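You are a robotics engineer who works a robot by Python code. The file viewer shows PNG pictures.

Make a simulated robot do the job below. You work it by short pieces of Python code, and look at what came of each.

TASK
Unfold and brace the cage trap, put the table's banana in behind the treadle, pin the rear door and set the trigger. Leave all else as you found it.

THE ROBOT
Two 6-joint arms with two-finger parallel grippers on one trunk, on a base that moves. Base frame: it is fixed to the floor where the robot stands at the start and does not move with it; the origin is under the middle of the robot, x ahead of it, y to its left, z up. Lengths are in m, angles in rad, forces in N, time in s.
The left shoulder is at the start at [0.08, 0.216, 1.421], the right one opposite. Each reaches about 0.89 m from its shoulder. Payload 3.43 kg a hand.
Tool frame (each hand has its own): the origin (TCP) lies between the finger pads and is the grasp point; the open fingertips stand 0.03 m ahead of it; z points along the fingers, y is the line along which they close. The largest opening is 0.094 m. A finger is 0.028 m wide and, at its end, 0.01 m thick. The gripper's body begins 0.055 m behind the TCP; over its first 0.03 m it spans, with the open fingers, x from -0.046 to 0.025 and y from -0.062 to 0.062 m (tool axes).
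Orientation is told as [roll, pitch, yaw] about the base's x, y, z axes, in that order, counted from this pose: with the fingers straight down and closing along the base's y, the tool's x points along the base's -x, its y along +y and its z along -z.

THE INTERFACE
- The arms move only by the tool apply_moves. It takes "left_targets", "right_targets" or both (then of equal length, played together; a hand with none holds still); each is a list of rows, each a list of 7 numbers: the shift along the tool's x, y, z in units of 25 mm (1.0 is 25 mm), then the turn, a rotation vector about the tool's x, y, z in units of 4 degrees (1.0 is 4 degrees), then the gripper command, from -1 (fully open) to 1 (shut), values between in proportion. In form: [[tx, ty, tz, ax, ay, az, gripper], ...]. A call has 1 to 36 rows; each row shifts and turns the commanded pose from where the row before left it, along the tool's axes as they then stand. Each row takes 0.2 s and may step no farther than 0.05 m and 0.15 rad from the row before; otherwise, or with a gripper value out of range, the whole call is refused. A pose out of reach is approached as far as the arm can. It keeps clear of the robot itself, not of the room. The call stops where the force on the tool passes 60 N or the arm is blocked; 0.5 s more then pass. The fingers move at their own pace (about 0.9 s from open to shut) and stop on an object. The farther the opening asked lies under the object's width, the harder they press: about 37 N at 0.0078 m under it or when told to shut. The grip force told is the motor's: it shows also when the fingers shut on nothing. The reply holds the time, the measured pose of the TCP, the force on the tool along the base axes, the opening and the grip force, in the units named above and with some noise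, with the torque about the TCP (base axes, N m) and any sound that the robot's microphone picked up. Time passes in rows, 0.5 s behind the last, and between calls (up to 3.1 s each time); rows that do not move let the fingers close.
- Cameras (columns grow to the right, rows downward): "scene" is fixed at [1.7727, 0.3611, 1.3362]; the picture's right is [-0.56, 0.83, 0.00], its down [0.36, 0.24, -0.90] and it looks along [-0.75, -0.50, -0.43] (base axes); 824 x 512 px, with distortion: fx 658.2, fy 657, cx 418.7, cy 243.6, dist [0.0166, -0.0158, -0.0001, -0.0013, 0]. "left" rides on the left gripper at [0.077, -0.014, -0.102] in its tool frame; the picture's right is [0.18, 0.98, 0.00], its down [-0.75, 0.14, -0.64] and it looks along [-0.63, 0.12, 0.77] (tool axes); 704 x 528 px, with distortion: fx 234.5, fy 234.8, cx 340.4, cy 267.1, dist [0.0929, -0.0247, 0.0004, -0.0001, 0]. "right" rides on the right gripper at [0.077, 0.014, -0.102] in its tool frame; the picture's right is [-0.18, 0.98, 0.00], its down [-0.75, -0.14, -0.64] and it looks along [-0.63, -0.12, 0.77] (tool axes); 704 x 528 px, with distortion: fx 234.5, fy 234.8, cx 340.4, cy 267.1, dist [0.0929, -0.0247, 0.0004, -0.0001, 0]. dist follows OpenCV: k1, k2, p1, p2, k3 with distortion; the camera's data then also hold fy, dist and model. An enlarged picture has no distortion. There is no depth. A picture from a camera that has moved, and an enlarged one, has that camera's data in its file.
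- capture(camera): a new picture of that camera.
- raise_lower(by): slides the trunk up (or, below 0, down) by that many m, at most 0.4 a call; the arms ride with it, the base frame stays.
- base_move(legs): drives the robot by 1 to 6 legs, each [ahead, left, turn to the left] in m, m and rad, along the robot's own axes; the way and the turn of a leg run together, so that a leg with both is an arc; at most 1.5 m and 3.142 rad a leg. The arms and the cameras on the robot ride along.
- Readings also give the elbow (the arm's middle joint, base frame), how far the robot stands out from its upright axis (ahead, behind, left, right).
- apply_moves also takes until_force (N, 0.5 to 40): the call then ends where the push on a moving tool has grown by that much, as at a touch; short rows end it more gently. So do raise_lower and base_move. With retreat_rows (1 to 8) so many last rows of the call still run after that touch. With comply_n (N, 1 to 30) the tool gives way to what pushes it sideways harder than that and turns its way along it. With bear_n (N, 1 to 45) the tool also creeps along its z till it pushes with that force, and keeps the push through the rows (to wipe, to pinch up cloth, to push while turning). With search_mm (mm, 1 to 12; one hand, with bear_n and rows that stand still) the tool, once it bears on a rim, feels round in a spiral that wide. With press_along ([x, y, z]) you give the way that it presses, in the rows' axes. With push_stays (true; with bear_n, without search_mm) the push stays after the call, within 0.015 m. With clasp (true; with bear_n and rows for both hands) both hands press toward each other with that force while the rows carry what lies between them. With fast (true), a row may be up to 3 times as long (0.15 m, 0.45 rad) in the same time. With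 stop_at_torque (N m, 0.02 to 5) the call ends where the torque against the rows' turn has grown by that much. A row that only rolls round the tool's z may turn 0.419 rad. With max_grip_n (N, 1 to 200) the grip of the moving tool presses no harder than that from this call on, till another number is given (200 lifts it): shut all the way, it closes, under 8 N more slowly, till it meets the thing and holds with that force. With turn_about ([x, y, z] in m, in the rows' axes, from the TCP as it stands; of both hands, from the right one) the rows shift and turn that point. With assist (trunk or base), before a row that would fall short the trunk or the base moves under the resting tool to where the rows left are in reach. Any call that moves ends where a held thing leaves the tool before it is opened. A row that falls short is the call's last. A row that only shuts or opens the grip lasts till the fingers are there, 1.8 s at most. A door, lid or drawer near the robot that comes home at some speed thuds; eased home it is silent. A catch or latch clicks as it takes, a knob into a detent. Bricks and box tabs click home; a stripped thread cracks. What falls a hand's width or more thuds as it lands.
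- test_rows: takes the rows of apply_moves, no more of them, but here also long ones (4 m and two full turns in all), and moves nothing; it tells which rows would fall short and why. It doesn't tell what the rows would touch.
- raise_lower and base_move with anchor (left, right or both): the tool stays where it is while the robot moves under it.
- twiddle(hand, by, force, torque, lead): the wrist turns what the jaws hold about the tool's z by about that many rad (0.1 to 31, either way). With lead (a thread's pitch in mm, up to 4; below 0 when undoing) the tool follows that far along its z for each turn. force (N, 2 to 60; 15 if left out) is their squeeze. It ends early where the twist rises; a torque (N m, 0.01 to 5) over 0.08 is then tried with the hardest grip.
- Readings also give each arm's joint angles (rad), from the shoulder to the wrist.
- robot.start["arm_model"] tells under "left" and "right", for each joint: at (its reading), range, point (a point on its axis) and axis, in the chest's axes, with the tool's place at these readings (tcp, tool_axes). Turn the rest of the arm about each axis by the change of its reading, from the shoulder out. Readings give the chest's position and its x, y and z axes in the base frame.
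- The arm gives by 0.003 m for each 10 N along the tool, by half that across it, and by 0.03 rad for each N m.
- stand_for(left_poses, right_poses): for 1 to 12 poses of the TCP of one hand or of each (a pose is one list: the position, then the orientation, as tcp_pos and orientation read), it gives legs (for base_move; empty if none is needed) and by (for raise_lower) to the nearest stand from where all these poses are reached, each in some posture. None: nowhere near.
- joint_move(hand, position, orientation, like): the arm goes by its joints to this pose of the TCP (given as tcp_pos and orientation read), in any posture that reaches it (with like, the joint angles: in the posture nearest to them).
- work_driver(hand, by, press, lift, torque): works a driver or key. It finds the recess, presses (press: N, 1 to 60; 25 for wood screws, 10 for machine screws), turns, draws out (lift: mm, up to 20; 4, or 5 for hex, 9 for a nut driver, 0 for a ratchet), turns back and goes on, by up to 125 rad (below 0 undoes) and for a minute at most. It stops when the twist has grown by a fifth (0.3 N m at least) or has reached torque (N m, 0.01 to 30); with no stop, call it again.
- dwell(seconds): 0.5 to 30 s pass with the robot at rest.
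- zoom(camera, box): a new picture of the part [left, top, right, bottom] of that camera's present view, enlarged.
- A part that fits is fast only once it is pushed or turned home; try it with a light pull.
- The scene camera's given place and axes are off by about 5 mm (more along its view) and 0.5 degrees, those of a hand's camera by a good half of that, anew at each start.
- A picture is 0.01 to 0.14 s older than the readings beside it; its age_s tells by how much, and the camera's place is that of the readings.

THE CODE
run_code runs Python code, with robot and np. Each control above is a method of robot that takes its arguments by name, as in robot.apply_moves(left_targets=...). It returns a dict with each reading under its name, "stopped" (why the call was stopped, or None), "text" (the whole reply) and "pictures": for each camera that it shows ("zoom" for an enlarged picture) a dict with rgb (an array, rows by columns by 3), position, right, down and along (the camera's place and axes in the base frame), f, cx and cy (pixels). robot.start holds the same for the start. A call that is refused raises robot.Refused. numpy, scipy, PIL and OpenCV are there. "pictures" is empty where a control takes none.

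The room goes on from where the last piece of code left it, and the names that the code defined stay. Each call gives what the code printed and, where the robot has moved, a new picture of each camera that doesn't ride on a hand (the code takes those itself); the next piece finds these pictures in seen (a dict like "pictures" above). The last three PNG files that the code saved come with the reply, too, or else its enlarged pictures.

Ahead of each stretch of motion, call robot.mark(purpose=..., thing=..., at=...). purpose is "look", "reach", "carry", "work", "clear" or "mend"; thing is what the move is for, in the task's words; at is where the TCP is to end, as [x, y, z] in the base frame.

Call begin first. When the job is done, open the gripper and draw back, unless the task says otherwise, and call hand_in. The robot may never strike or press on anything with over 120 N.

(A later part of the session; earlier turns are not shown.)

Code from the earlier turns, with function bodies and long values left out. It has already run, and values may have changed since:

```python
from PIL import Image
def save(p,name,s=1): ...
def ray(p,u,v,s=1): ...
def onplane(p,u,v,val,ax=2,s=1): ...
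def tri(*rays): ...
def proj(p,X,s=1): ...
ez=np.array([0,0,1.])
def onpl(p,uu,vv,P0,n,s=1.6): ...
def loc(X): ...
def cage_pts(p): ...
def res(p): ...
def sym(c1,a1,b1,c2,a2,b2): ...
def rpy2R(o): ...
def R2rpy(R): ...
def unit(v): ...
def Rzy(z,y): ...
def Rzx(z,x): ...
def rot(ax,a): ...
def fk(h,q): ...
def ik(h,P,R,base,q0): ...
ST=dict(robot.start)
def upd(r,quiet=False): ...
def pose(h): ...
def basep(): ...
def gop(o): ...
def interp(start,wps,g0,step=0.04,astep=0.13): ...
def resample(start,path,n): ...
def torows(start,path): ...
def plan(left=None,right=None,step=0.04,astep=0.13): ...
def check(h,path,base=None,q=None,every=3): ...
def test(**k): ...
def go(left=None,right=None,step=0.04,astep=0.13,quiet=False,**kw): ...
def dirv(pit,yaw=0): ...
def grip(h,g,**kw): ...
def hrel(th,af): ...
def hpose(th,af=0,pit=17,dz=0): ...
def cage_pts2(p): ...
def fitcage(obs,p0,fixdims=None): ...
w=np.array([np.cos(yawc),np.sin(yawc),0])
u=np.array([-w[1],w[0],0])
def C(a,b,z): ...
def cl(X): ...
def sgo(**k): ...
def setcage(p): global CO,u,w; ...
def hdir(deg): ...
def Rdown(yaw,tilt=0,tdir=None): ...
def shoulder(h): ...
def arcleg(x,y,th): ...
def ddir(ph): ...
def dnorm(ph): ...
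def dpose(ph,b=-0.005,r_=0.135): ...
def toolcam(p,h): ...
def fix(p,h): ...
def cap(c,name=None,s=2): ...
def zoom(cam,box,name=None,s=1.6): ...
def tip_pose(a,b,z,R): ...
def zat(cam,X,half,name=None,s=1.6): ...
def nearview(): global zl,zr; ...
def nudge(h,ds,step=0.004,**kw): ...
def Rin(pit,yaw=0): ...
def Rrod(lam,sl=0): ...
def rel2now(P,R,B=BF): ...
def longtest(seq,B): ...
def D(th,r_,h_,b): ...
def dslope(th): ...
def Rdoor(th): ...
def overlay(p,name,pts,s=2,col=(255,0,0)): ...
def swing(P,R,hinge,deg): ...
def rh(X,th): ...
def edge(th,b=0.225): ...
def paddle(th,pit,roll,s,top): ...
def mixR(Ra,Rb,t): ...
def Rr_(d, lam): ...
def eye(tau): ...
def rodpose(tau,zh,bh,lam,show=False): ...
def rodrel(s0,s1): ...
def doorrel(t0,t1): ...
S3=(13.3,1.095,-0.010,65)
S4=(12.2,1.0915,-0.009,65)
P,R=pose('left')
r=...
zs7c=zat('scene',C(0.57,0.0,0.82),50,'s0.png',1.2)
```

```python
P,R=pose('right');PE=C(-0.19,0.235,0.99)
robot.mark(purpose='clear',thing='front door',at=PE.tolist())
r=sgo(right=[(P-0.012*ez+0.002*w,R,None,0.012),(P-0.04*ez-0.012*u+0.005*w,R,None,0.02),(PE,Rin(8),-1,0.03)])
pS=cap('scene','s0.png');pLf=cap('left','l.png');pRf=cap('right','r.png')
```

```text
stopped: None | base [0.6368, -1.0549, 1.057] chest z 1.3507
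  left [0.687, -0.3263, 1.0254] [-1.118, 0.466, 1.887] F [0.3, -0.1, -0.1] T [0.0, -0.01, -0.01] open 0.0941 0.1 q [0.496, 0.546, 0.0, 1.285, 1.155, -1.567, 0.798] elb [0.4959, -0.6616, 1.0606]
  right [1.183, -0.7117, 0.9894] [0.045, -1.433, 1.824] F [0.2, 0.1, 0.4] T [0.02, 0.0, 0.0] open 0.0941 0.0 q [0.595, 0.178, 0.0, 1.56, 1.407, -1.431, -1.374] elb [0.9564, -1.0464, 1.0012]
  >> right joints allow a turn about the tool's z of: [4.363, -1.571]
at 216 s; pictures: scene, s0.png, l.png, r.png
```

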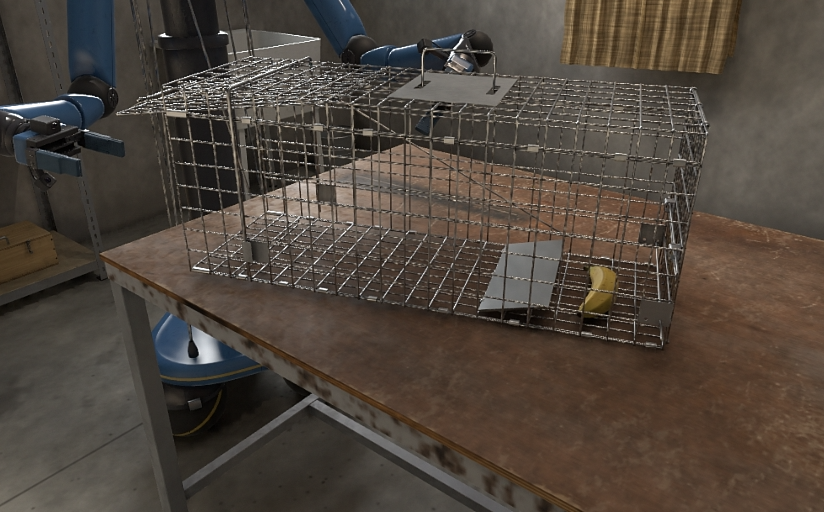

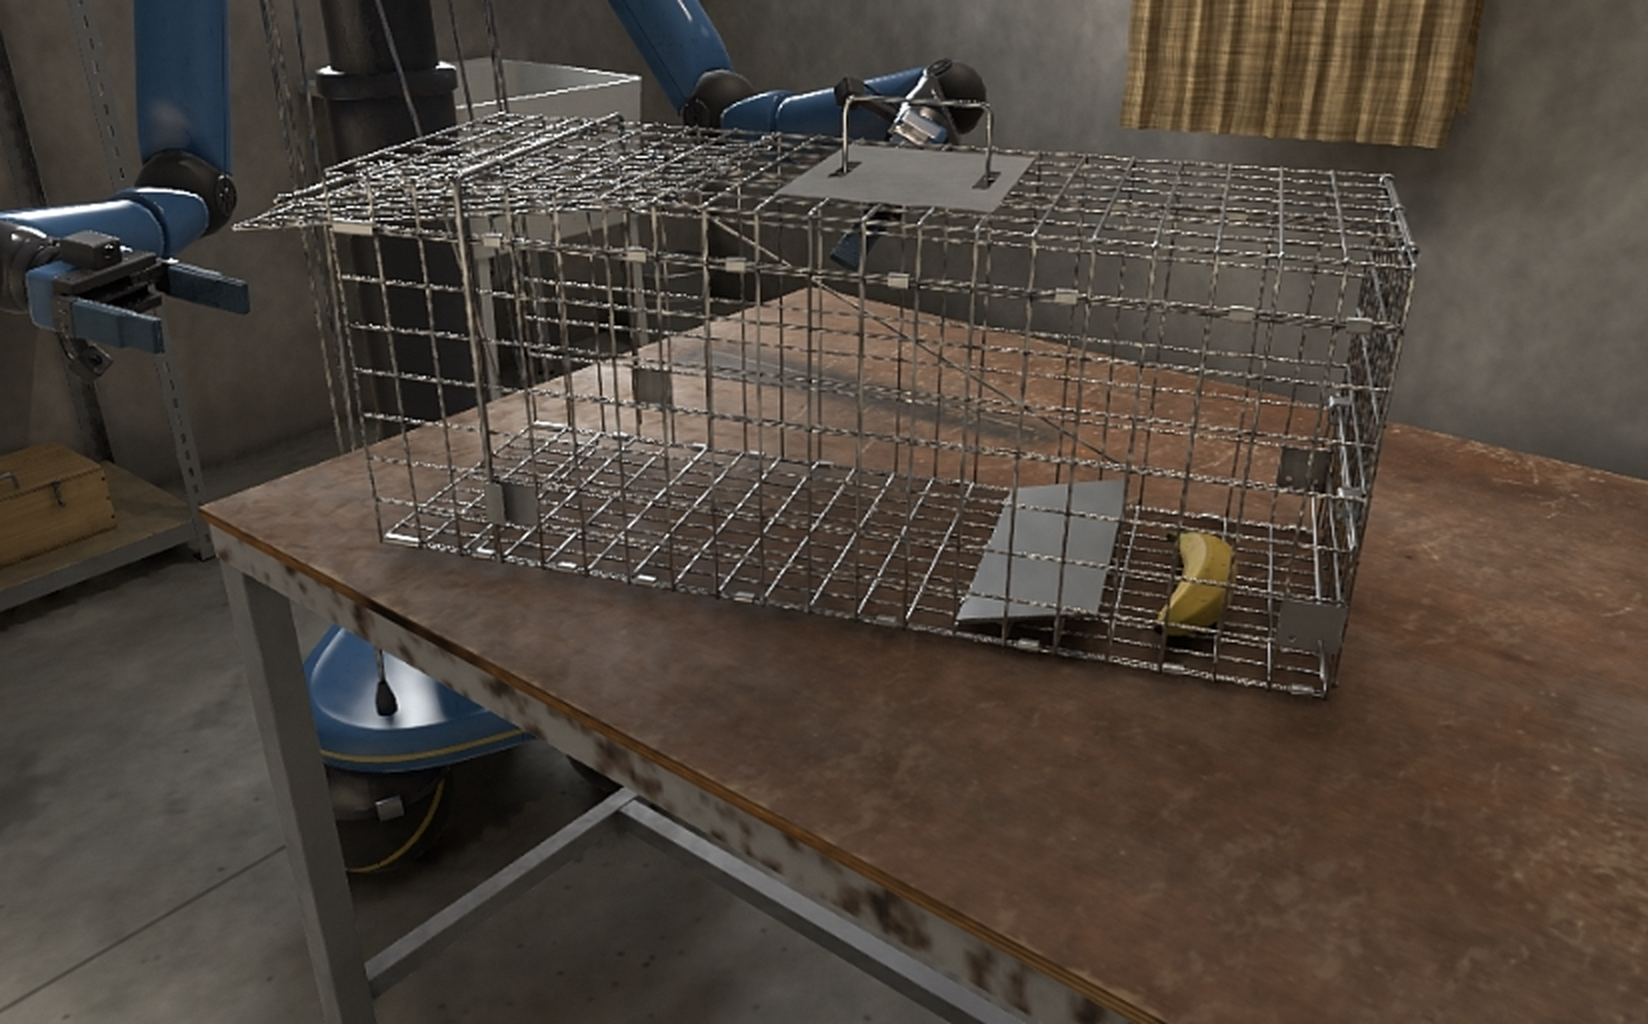

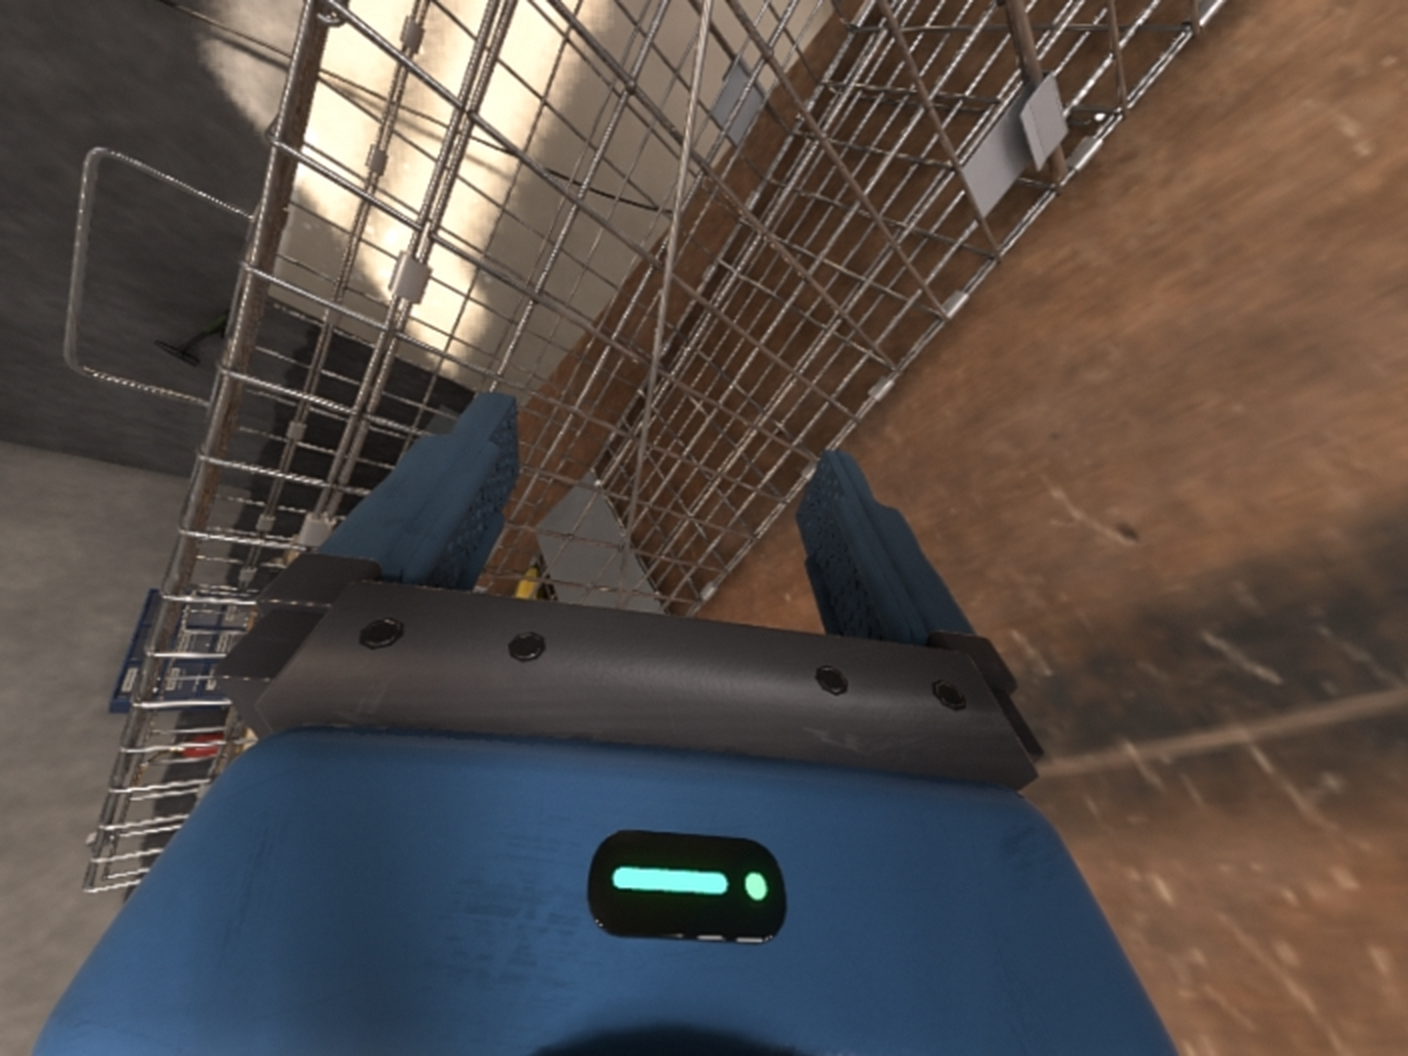

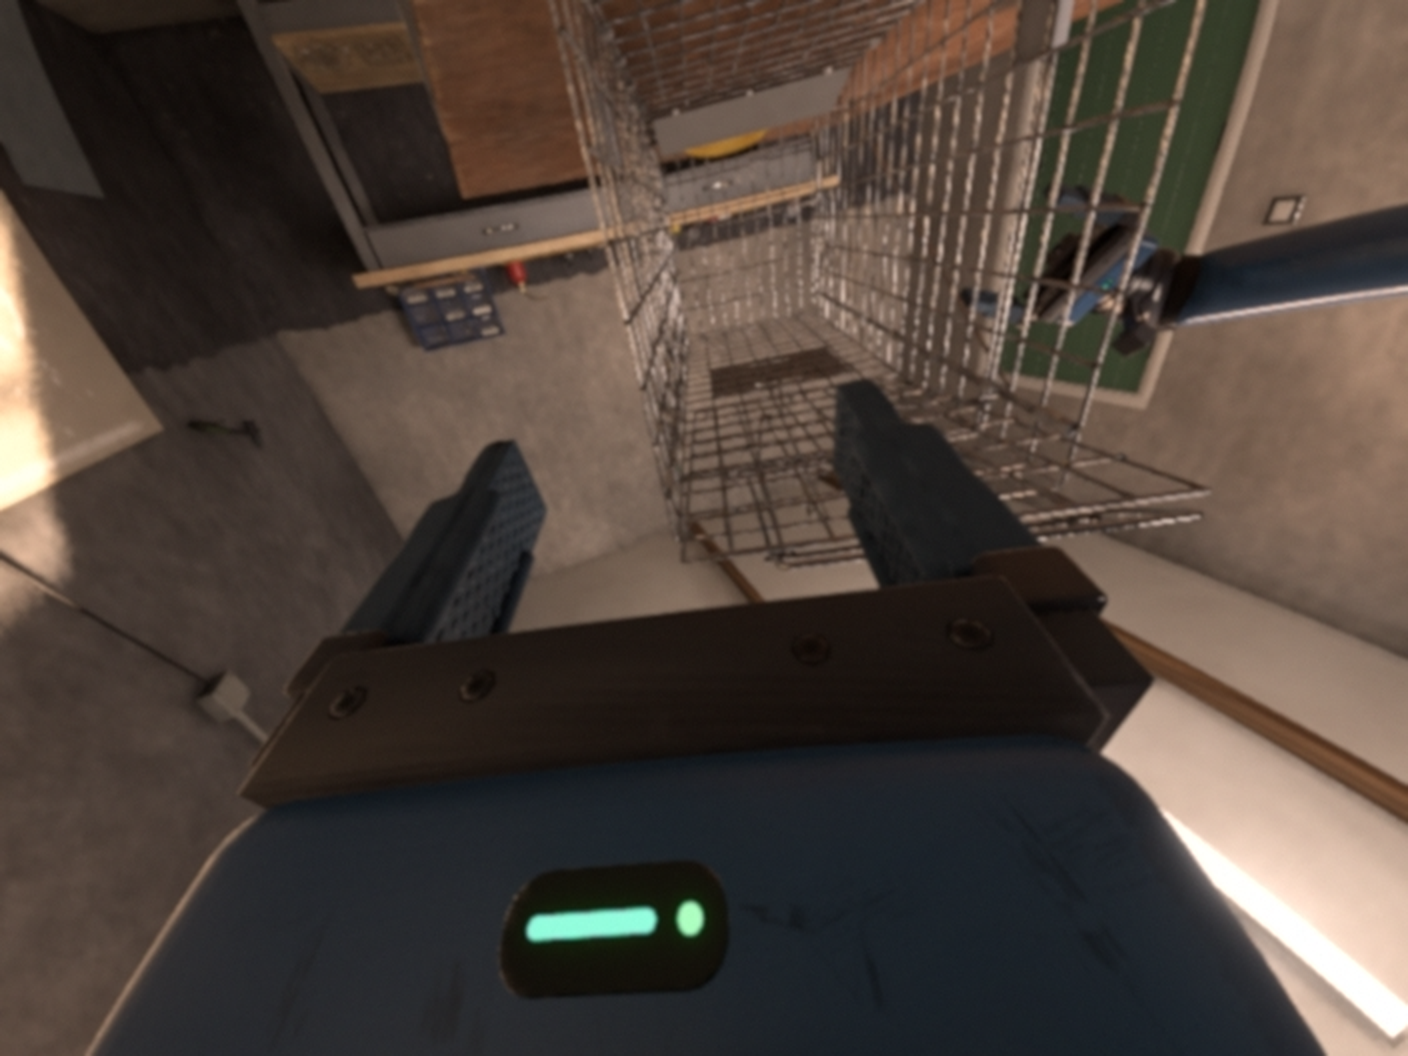

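```python
Pl,Rl=pose('left');Pr,Rr0=pose('right')
robot.mark(purpose='clear',thing='cage trap',at=(Pl-0.07*w-0.02*u).tolist())
r=sgo(left=[(Pl-0.07*w-0.02*u,Rl,-1)],right=[(Pr-0.08*u,Rr0,-1)],step=0.03)
r=upd(robot.dwell(seconds=6),True);print(r['text'].split('\n')[-3:])
zs7d=zat('scene',C(0.57,0.0,0.82),50)
def edge_y(z):
    g=z['rgb'].astype(float);s=(g[...,0]-g[...,2])[190:280,480:530].mean(1);return 190+np.argmin(np.diff(s[20:]))+20
print('treadle edge row then/now',edge_y(zs7c),edge_y(zs7d))
ims=[zat('right',C(0.095,0,1.092),50),zat('left',C(0.13,0,0.86),55),zat('scene',C(0.13,0.268,0.86),40),zat('scene',C(0.74,0.2,0.88),70)]
im=Image.new('RGB',(1500,1060))
for i,z in enumerate(ims): im.paste(Image.fromarray(z['rgb']).resize((750,530 if i<2 else 466)),((i%2)*750,(i//2)*530))
im.save('s1.png')
```

```text
stopped: None | base [0.6368, -1.0549, 1.057] chest z 1.3507
  left [0.6252, -0.3663, 1.0284] [-1.119, 0.467, 1.889] F [0.2, -0.7, 0.5] T [-0.02, 0.0, -0.01] open 0.0941 0.0 q [0.618, 0.438, 0.0, 1.466, 1.192, -1.702, 0.819] elb [0.4684, -0.6943, 1.0369]
  right [1.205, -0.7865, 0.9886] [0.041, -1.434, 1.825] F [0.2, 0.6, 0.3] T [0.0, 0.04, 0.01] open 0.0941 0.1 q [0.784, 0.159, 0.0, 1.583, 1.44, -1.614, -1.4] elb [0.9545, -1.0668, 0.9982]
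  >> left joints allow a turn about the tool's z of: [3.665, -2.094]
  >> right joints allow a turn about the tool's z of: [4.363, -1.571]
['stands out: [0.654, 0.401, 0.569, 0.567]', 'chest position: [0.6392, -1.0555, 1.3507]', 'chest axes: [[0.4899, 0.8718, -0.0002], [-0.8718, 0.4899, 0.0], [0.0001, 0.0002, 1.0]]']
treadle edge row then/now 229 229
at 223 s; pictures: scene, s1.png
```

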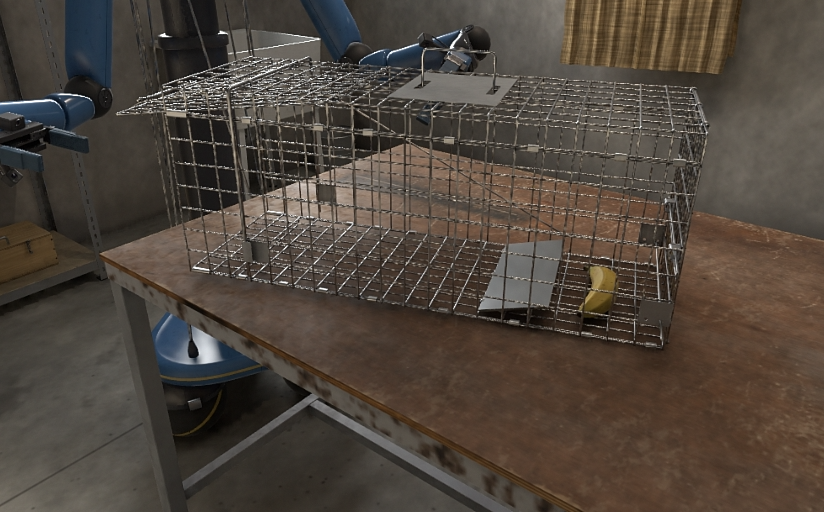

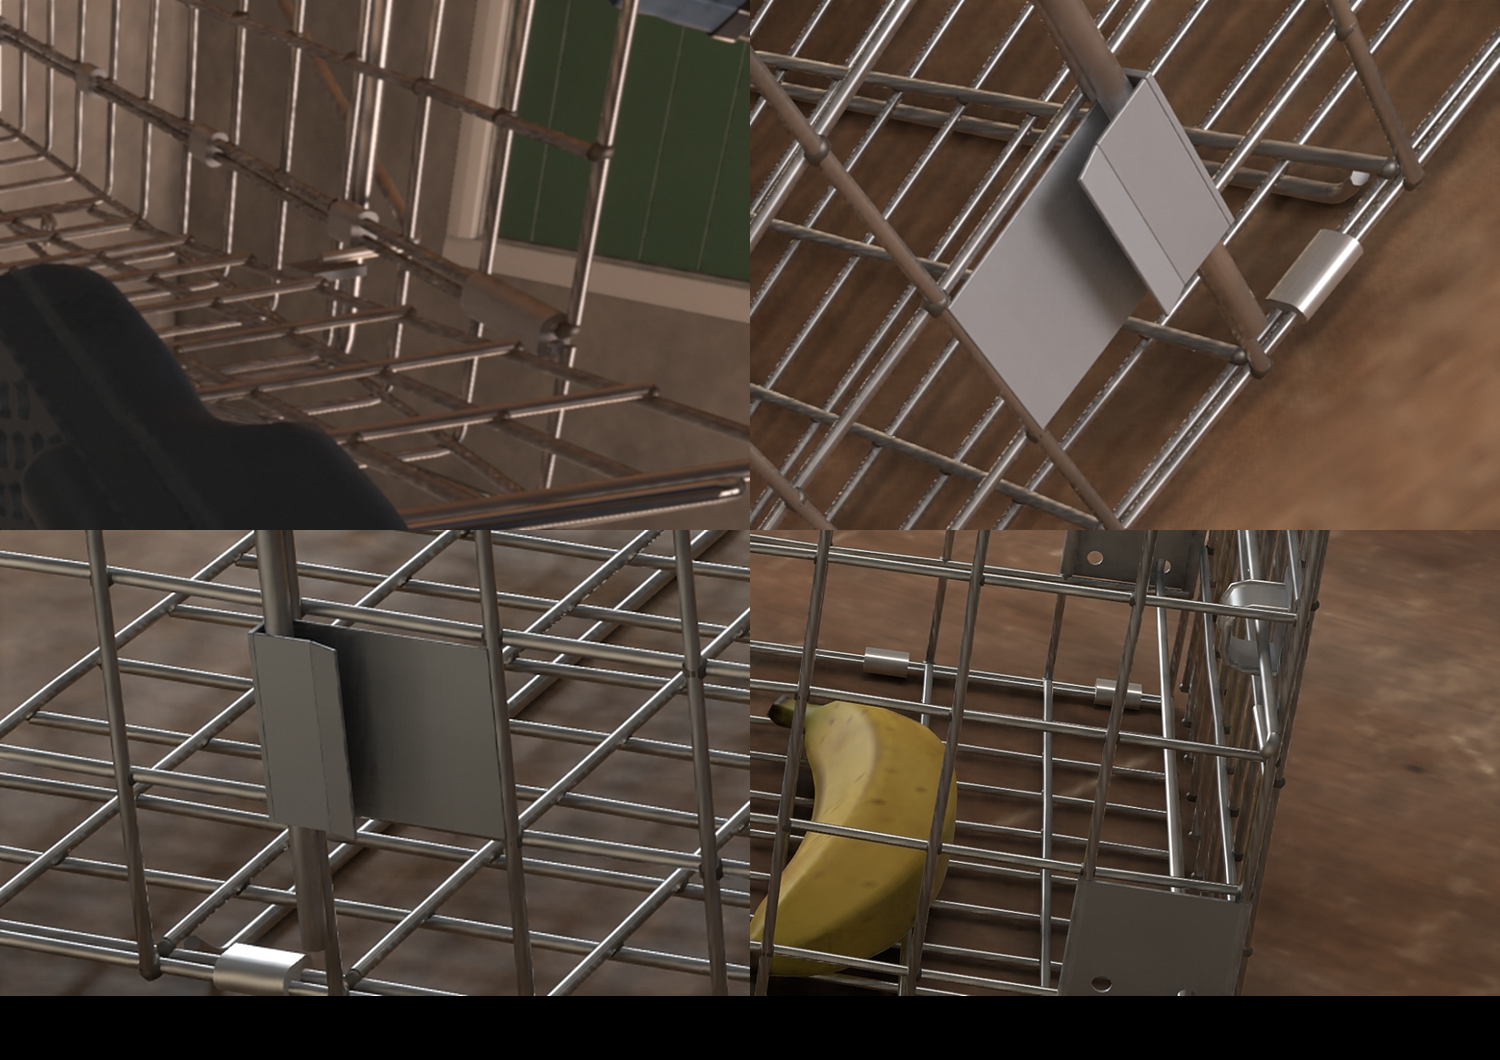

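Request:
hand_in()

```text
Handed in.
```

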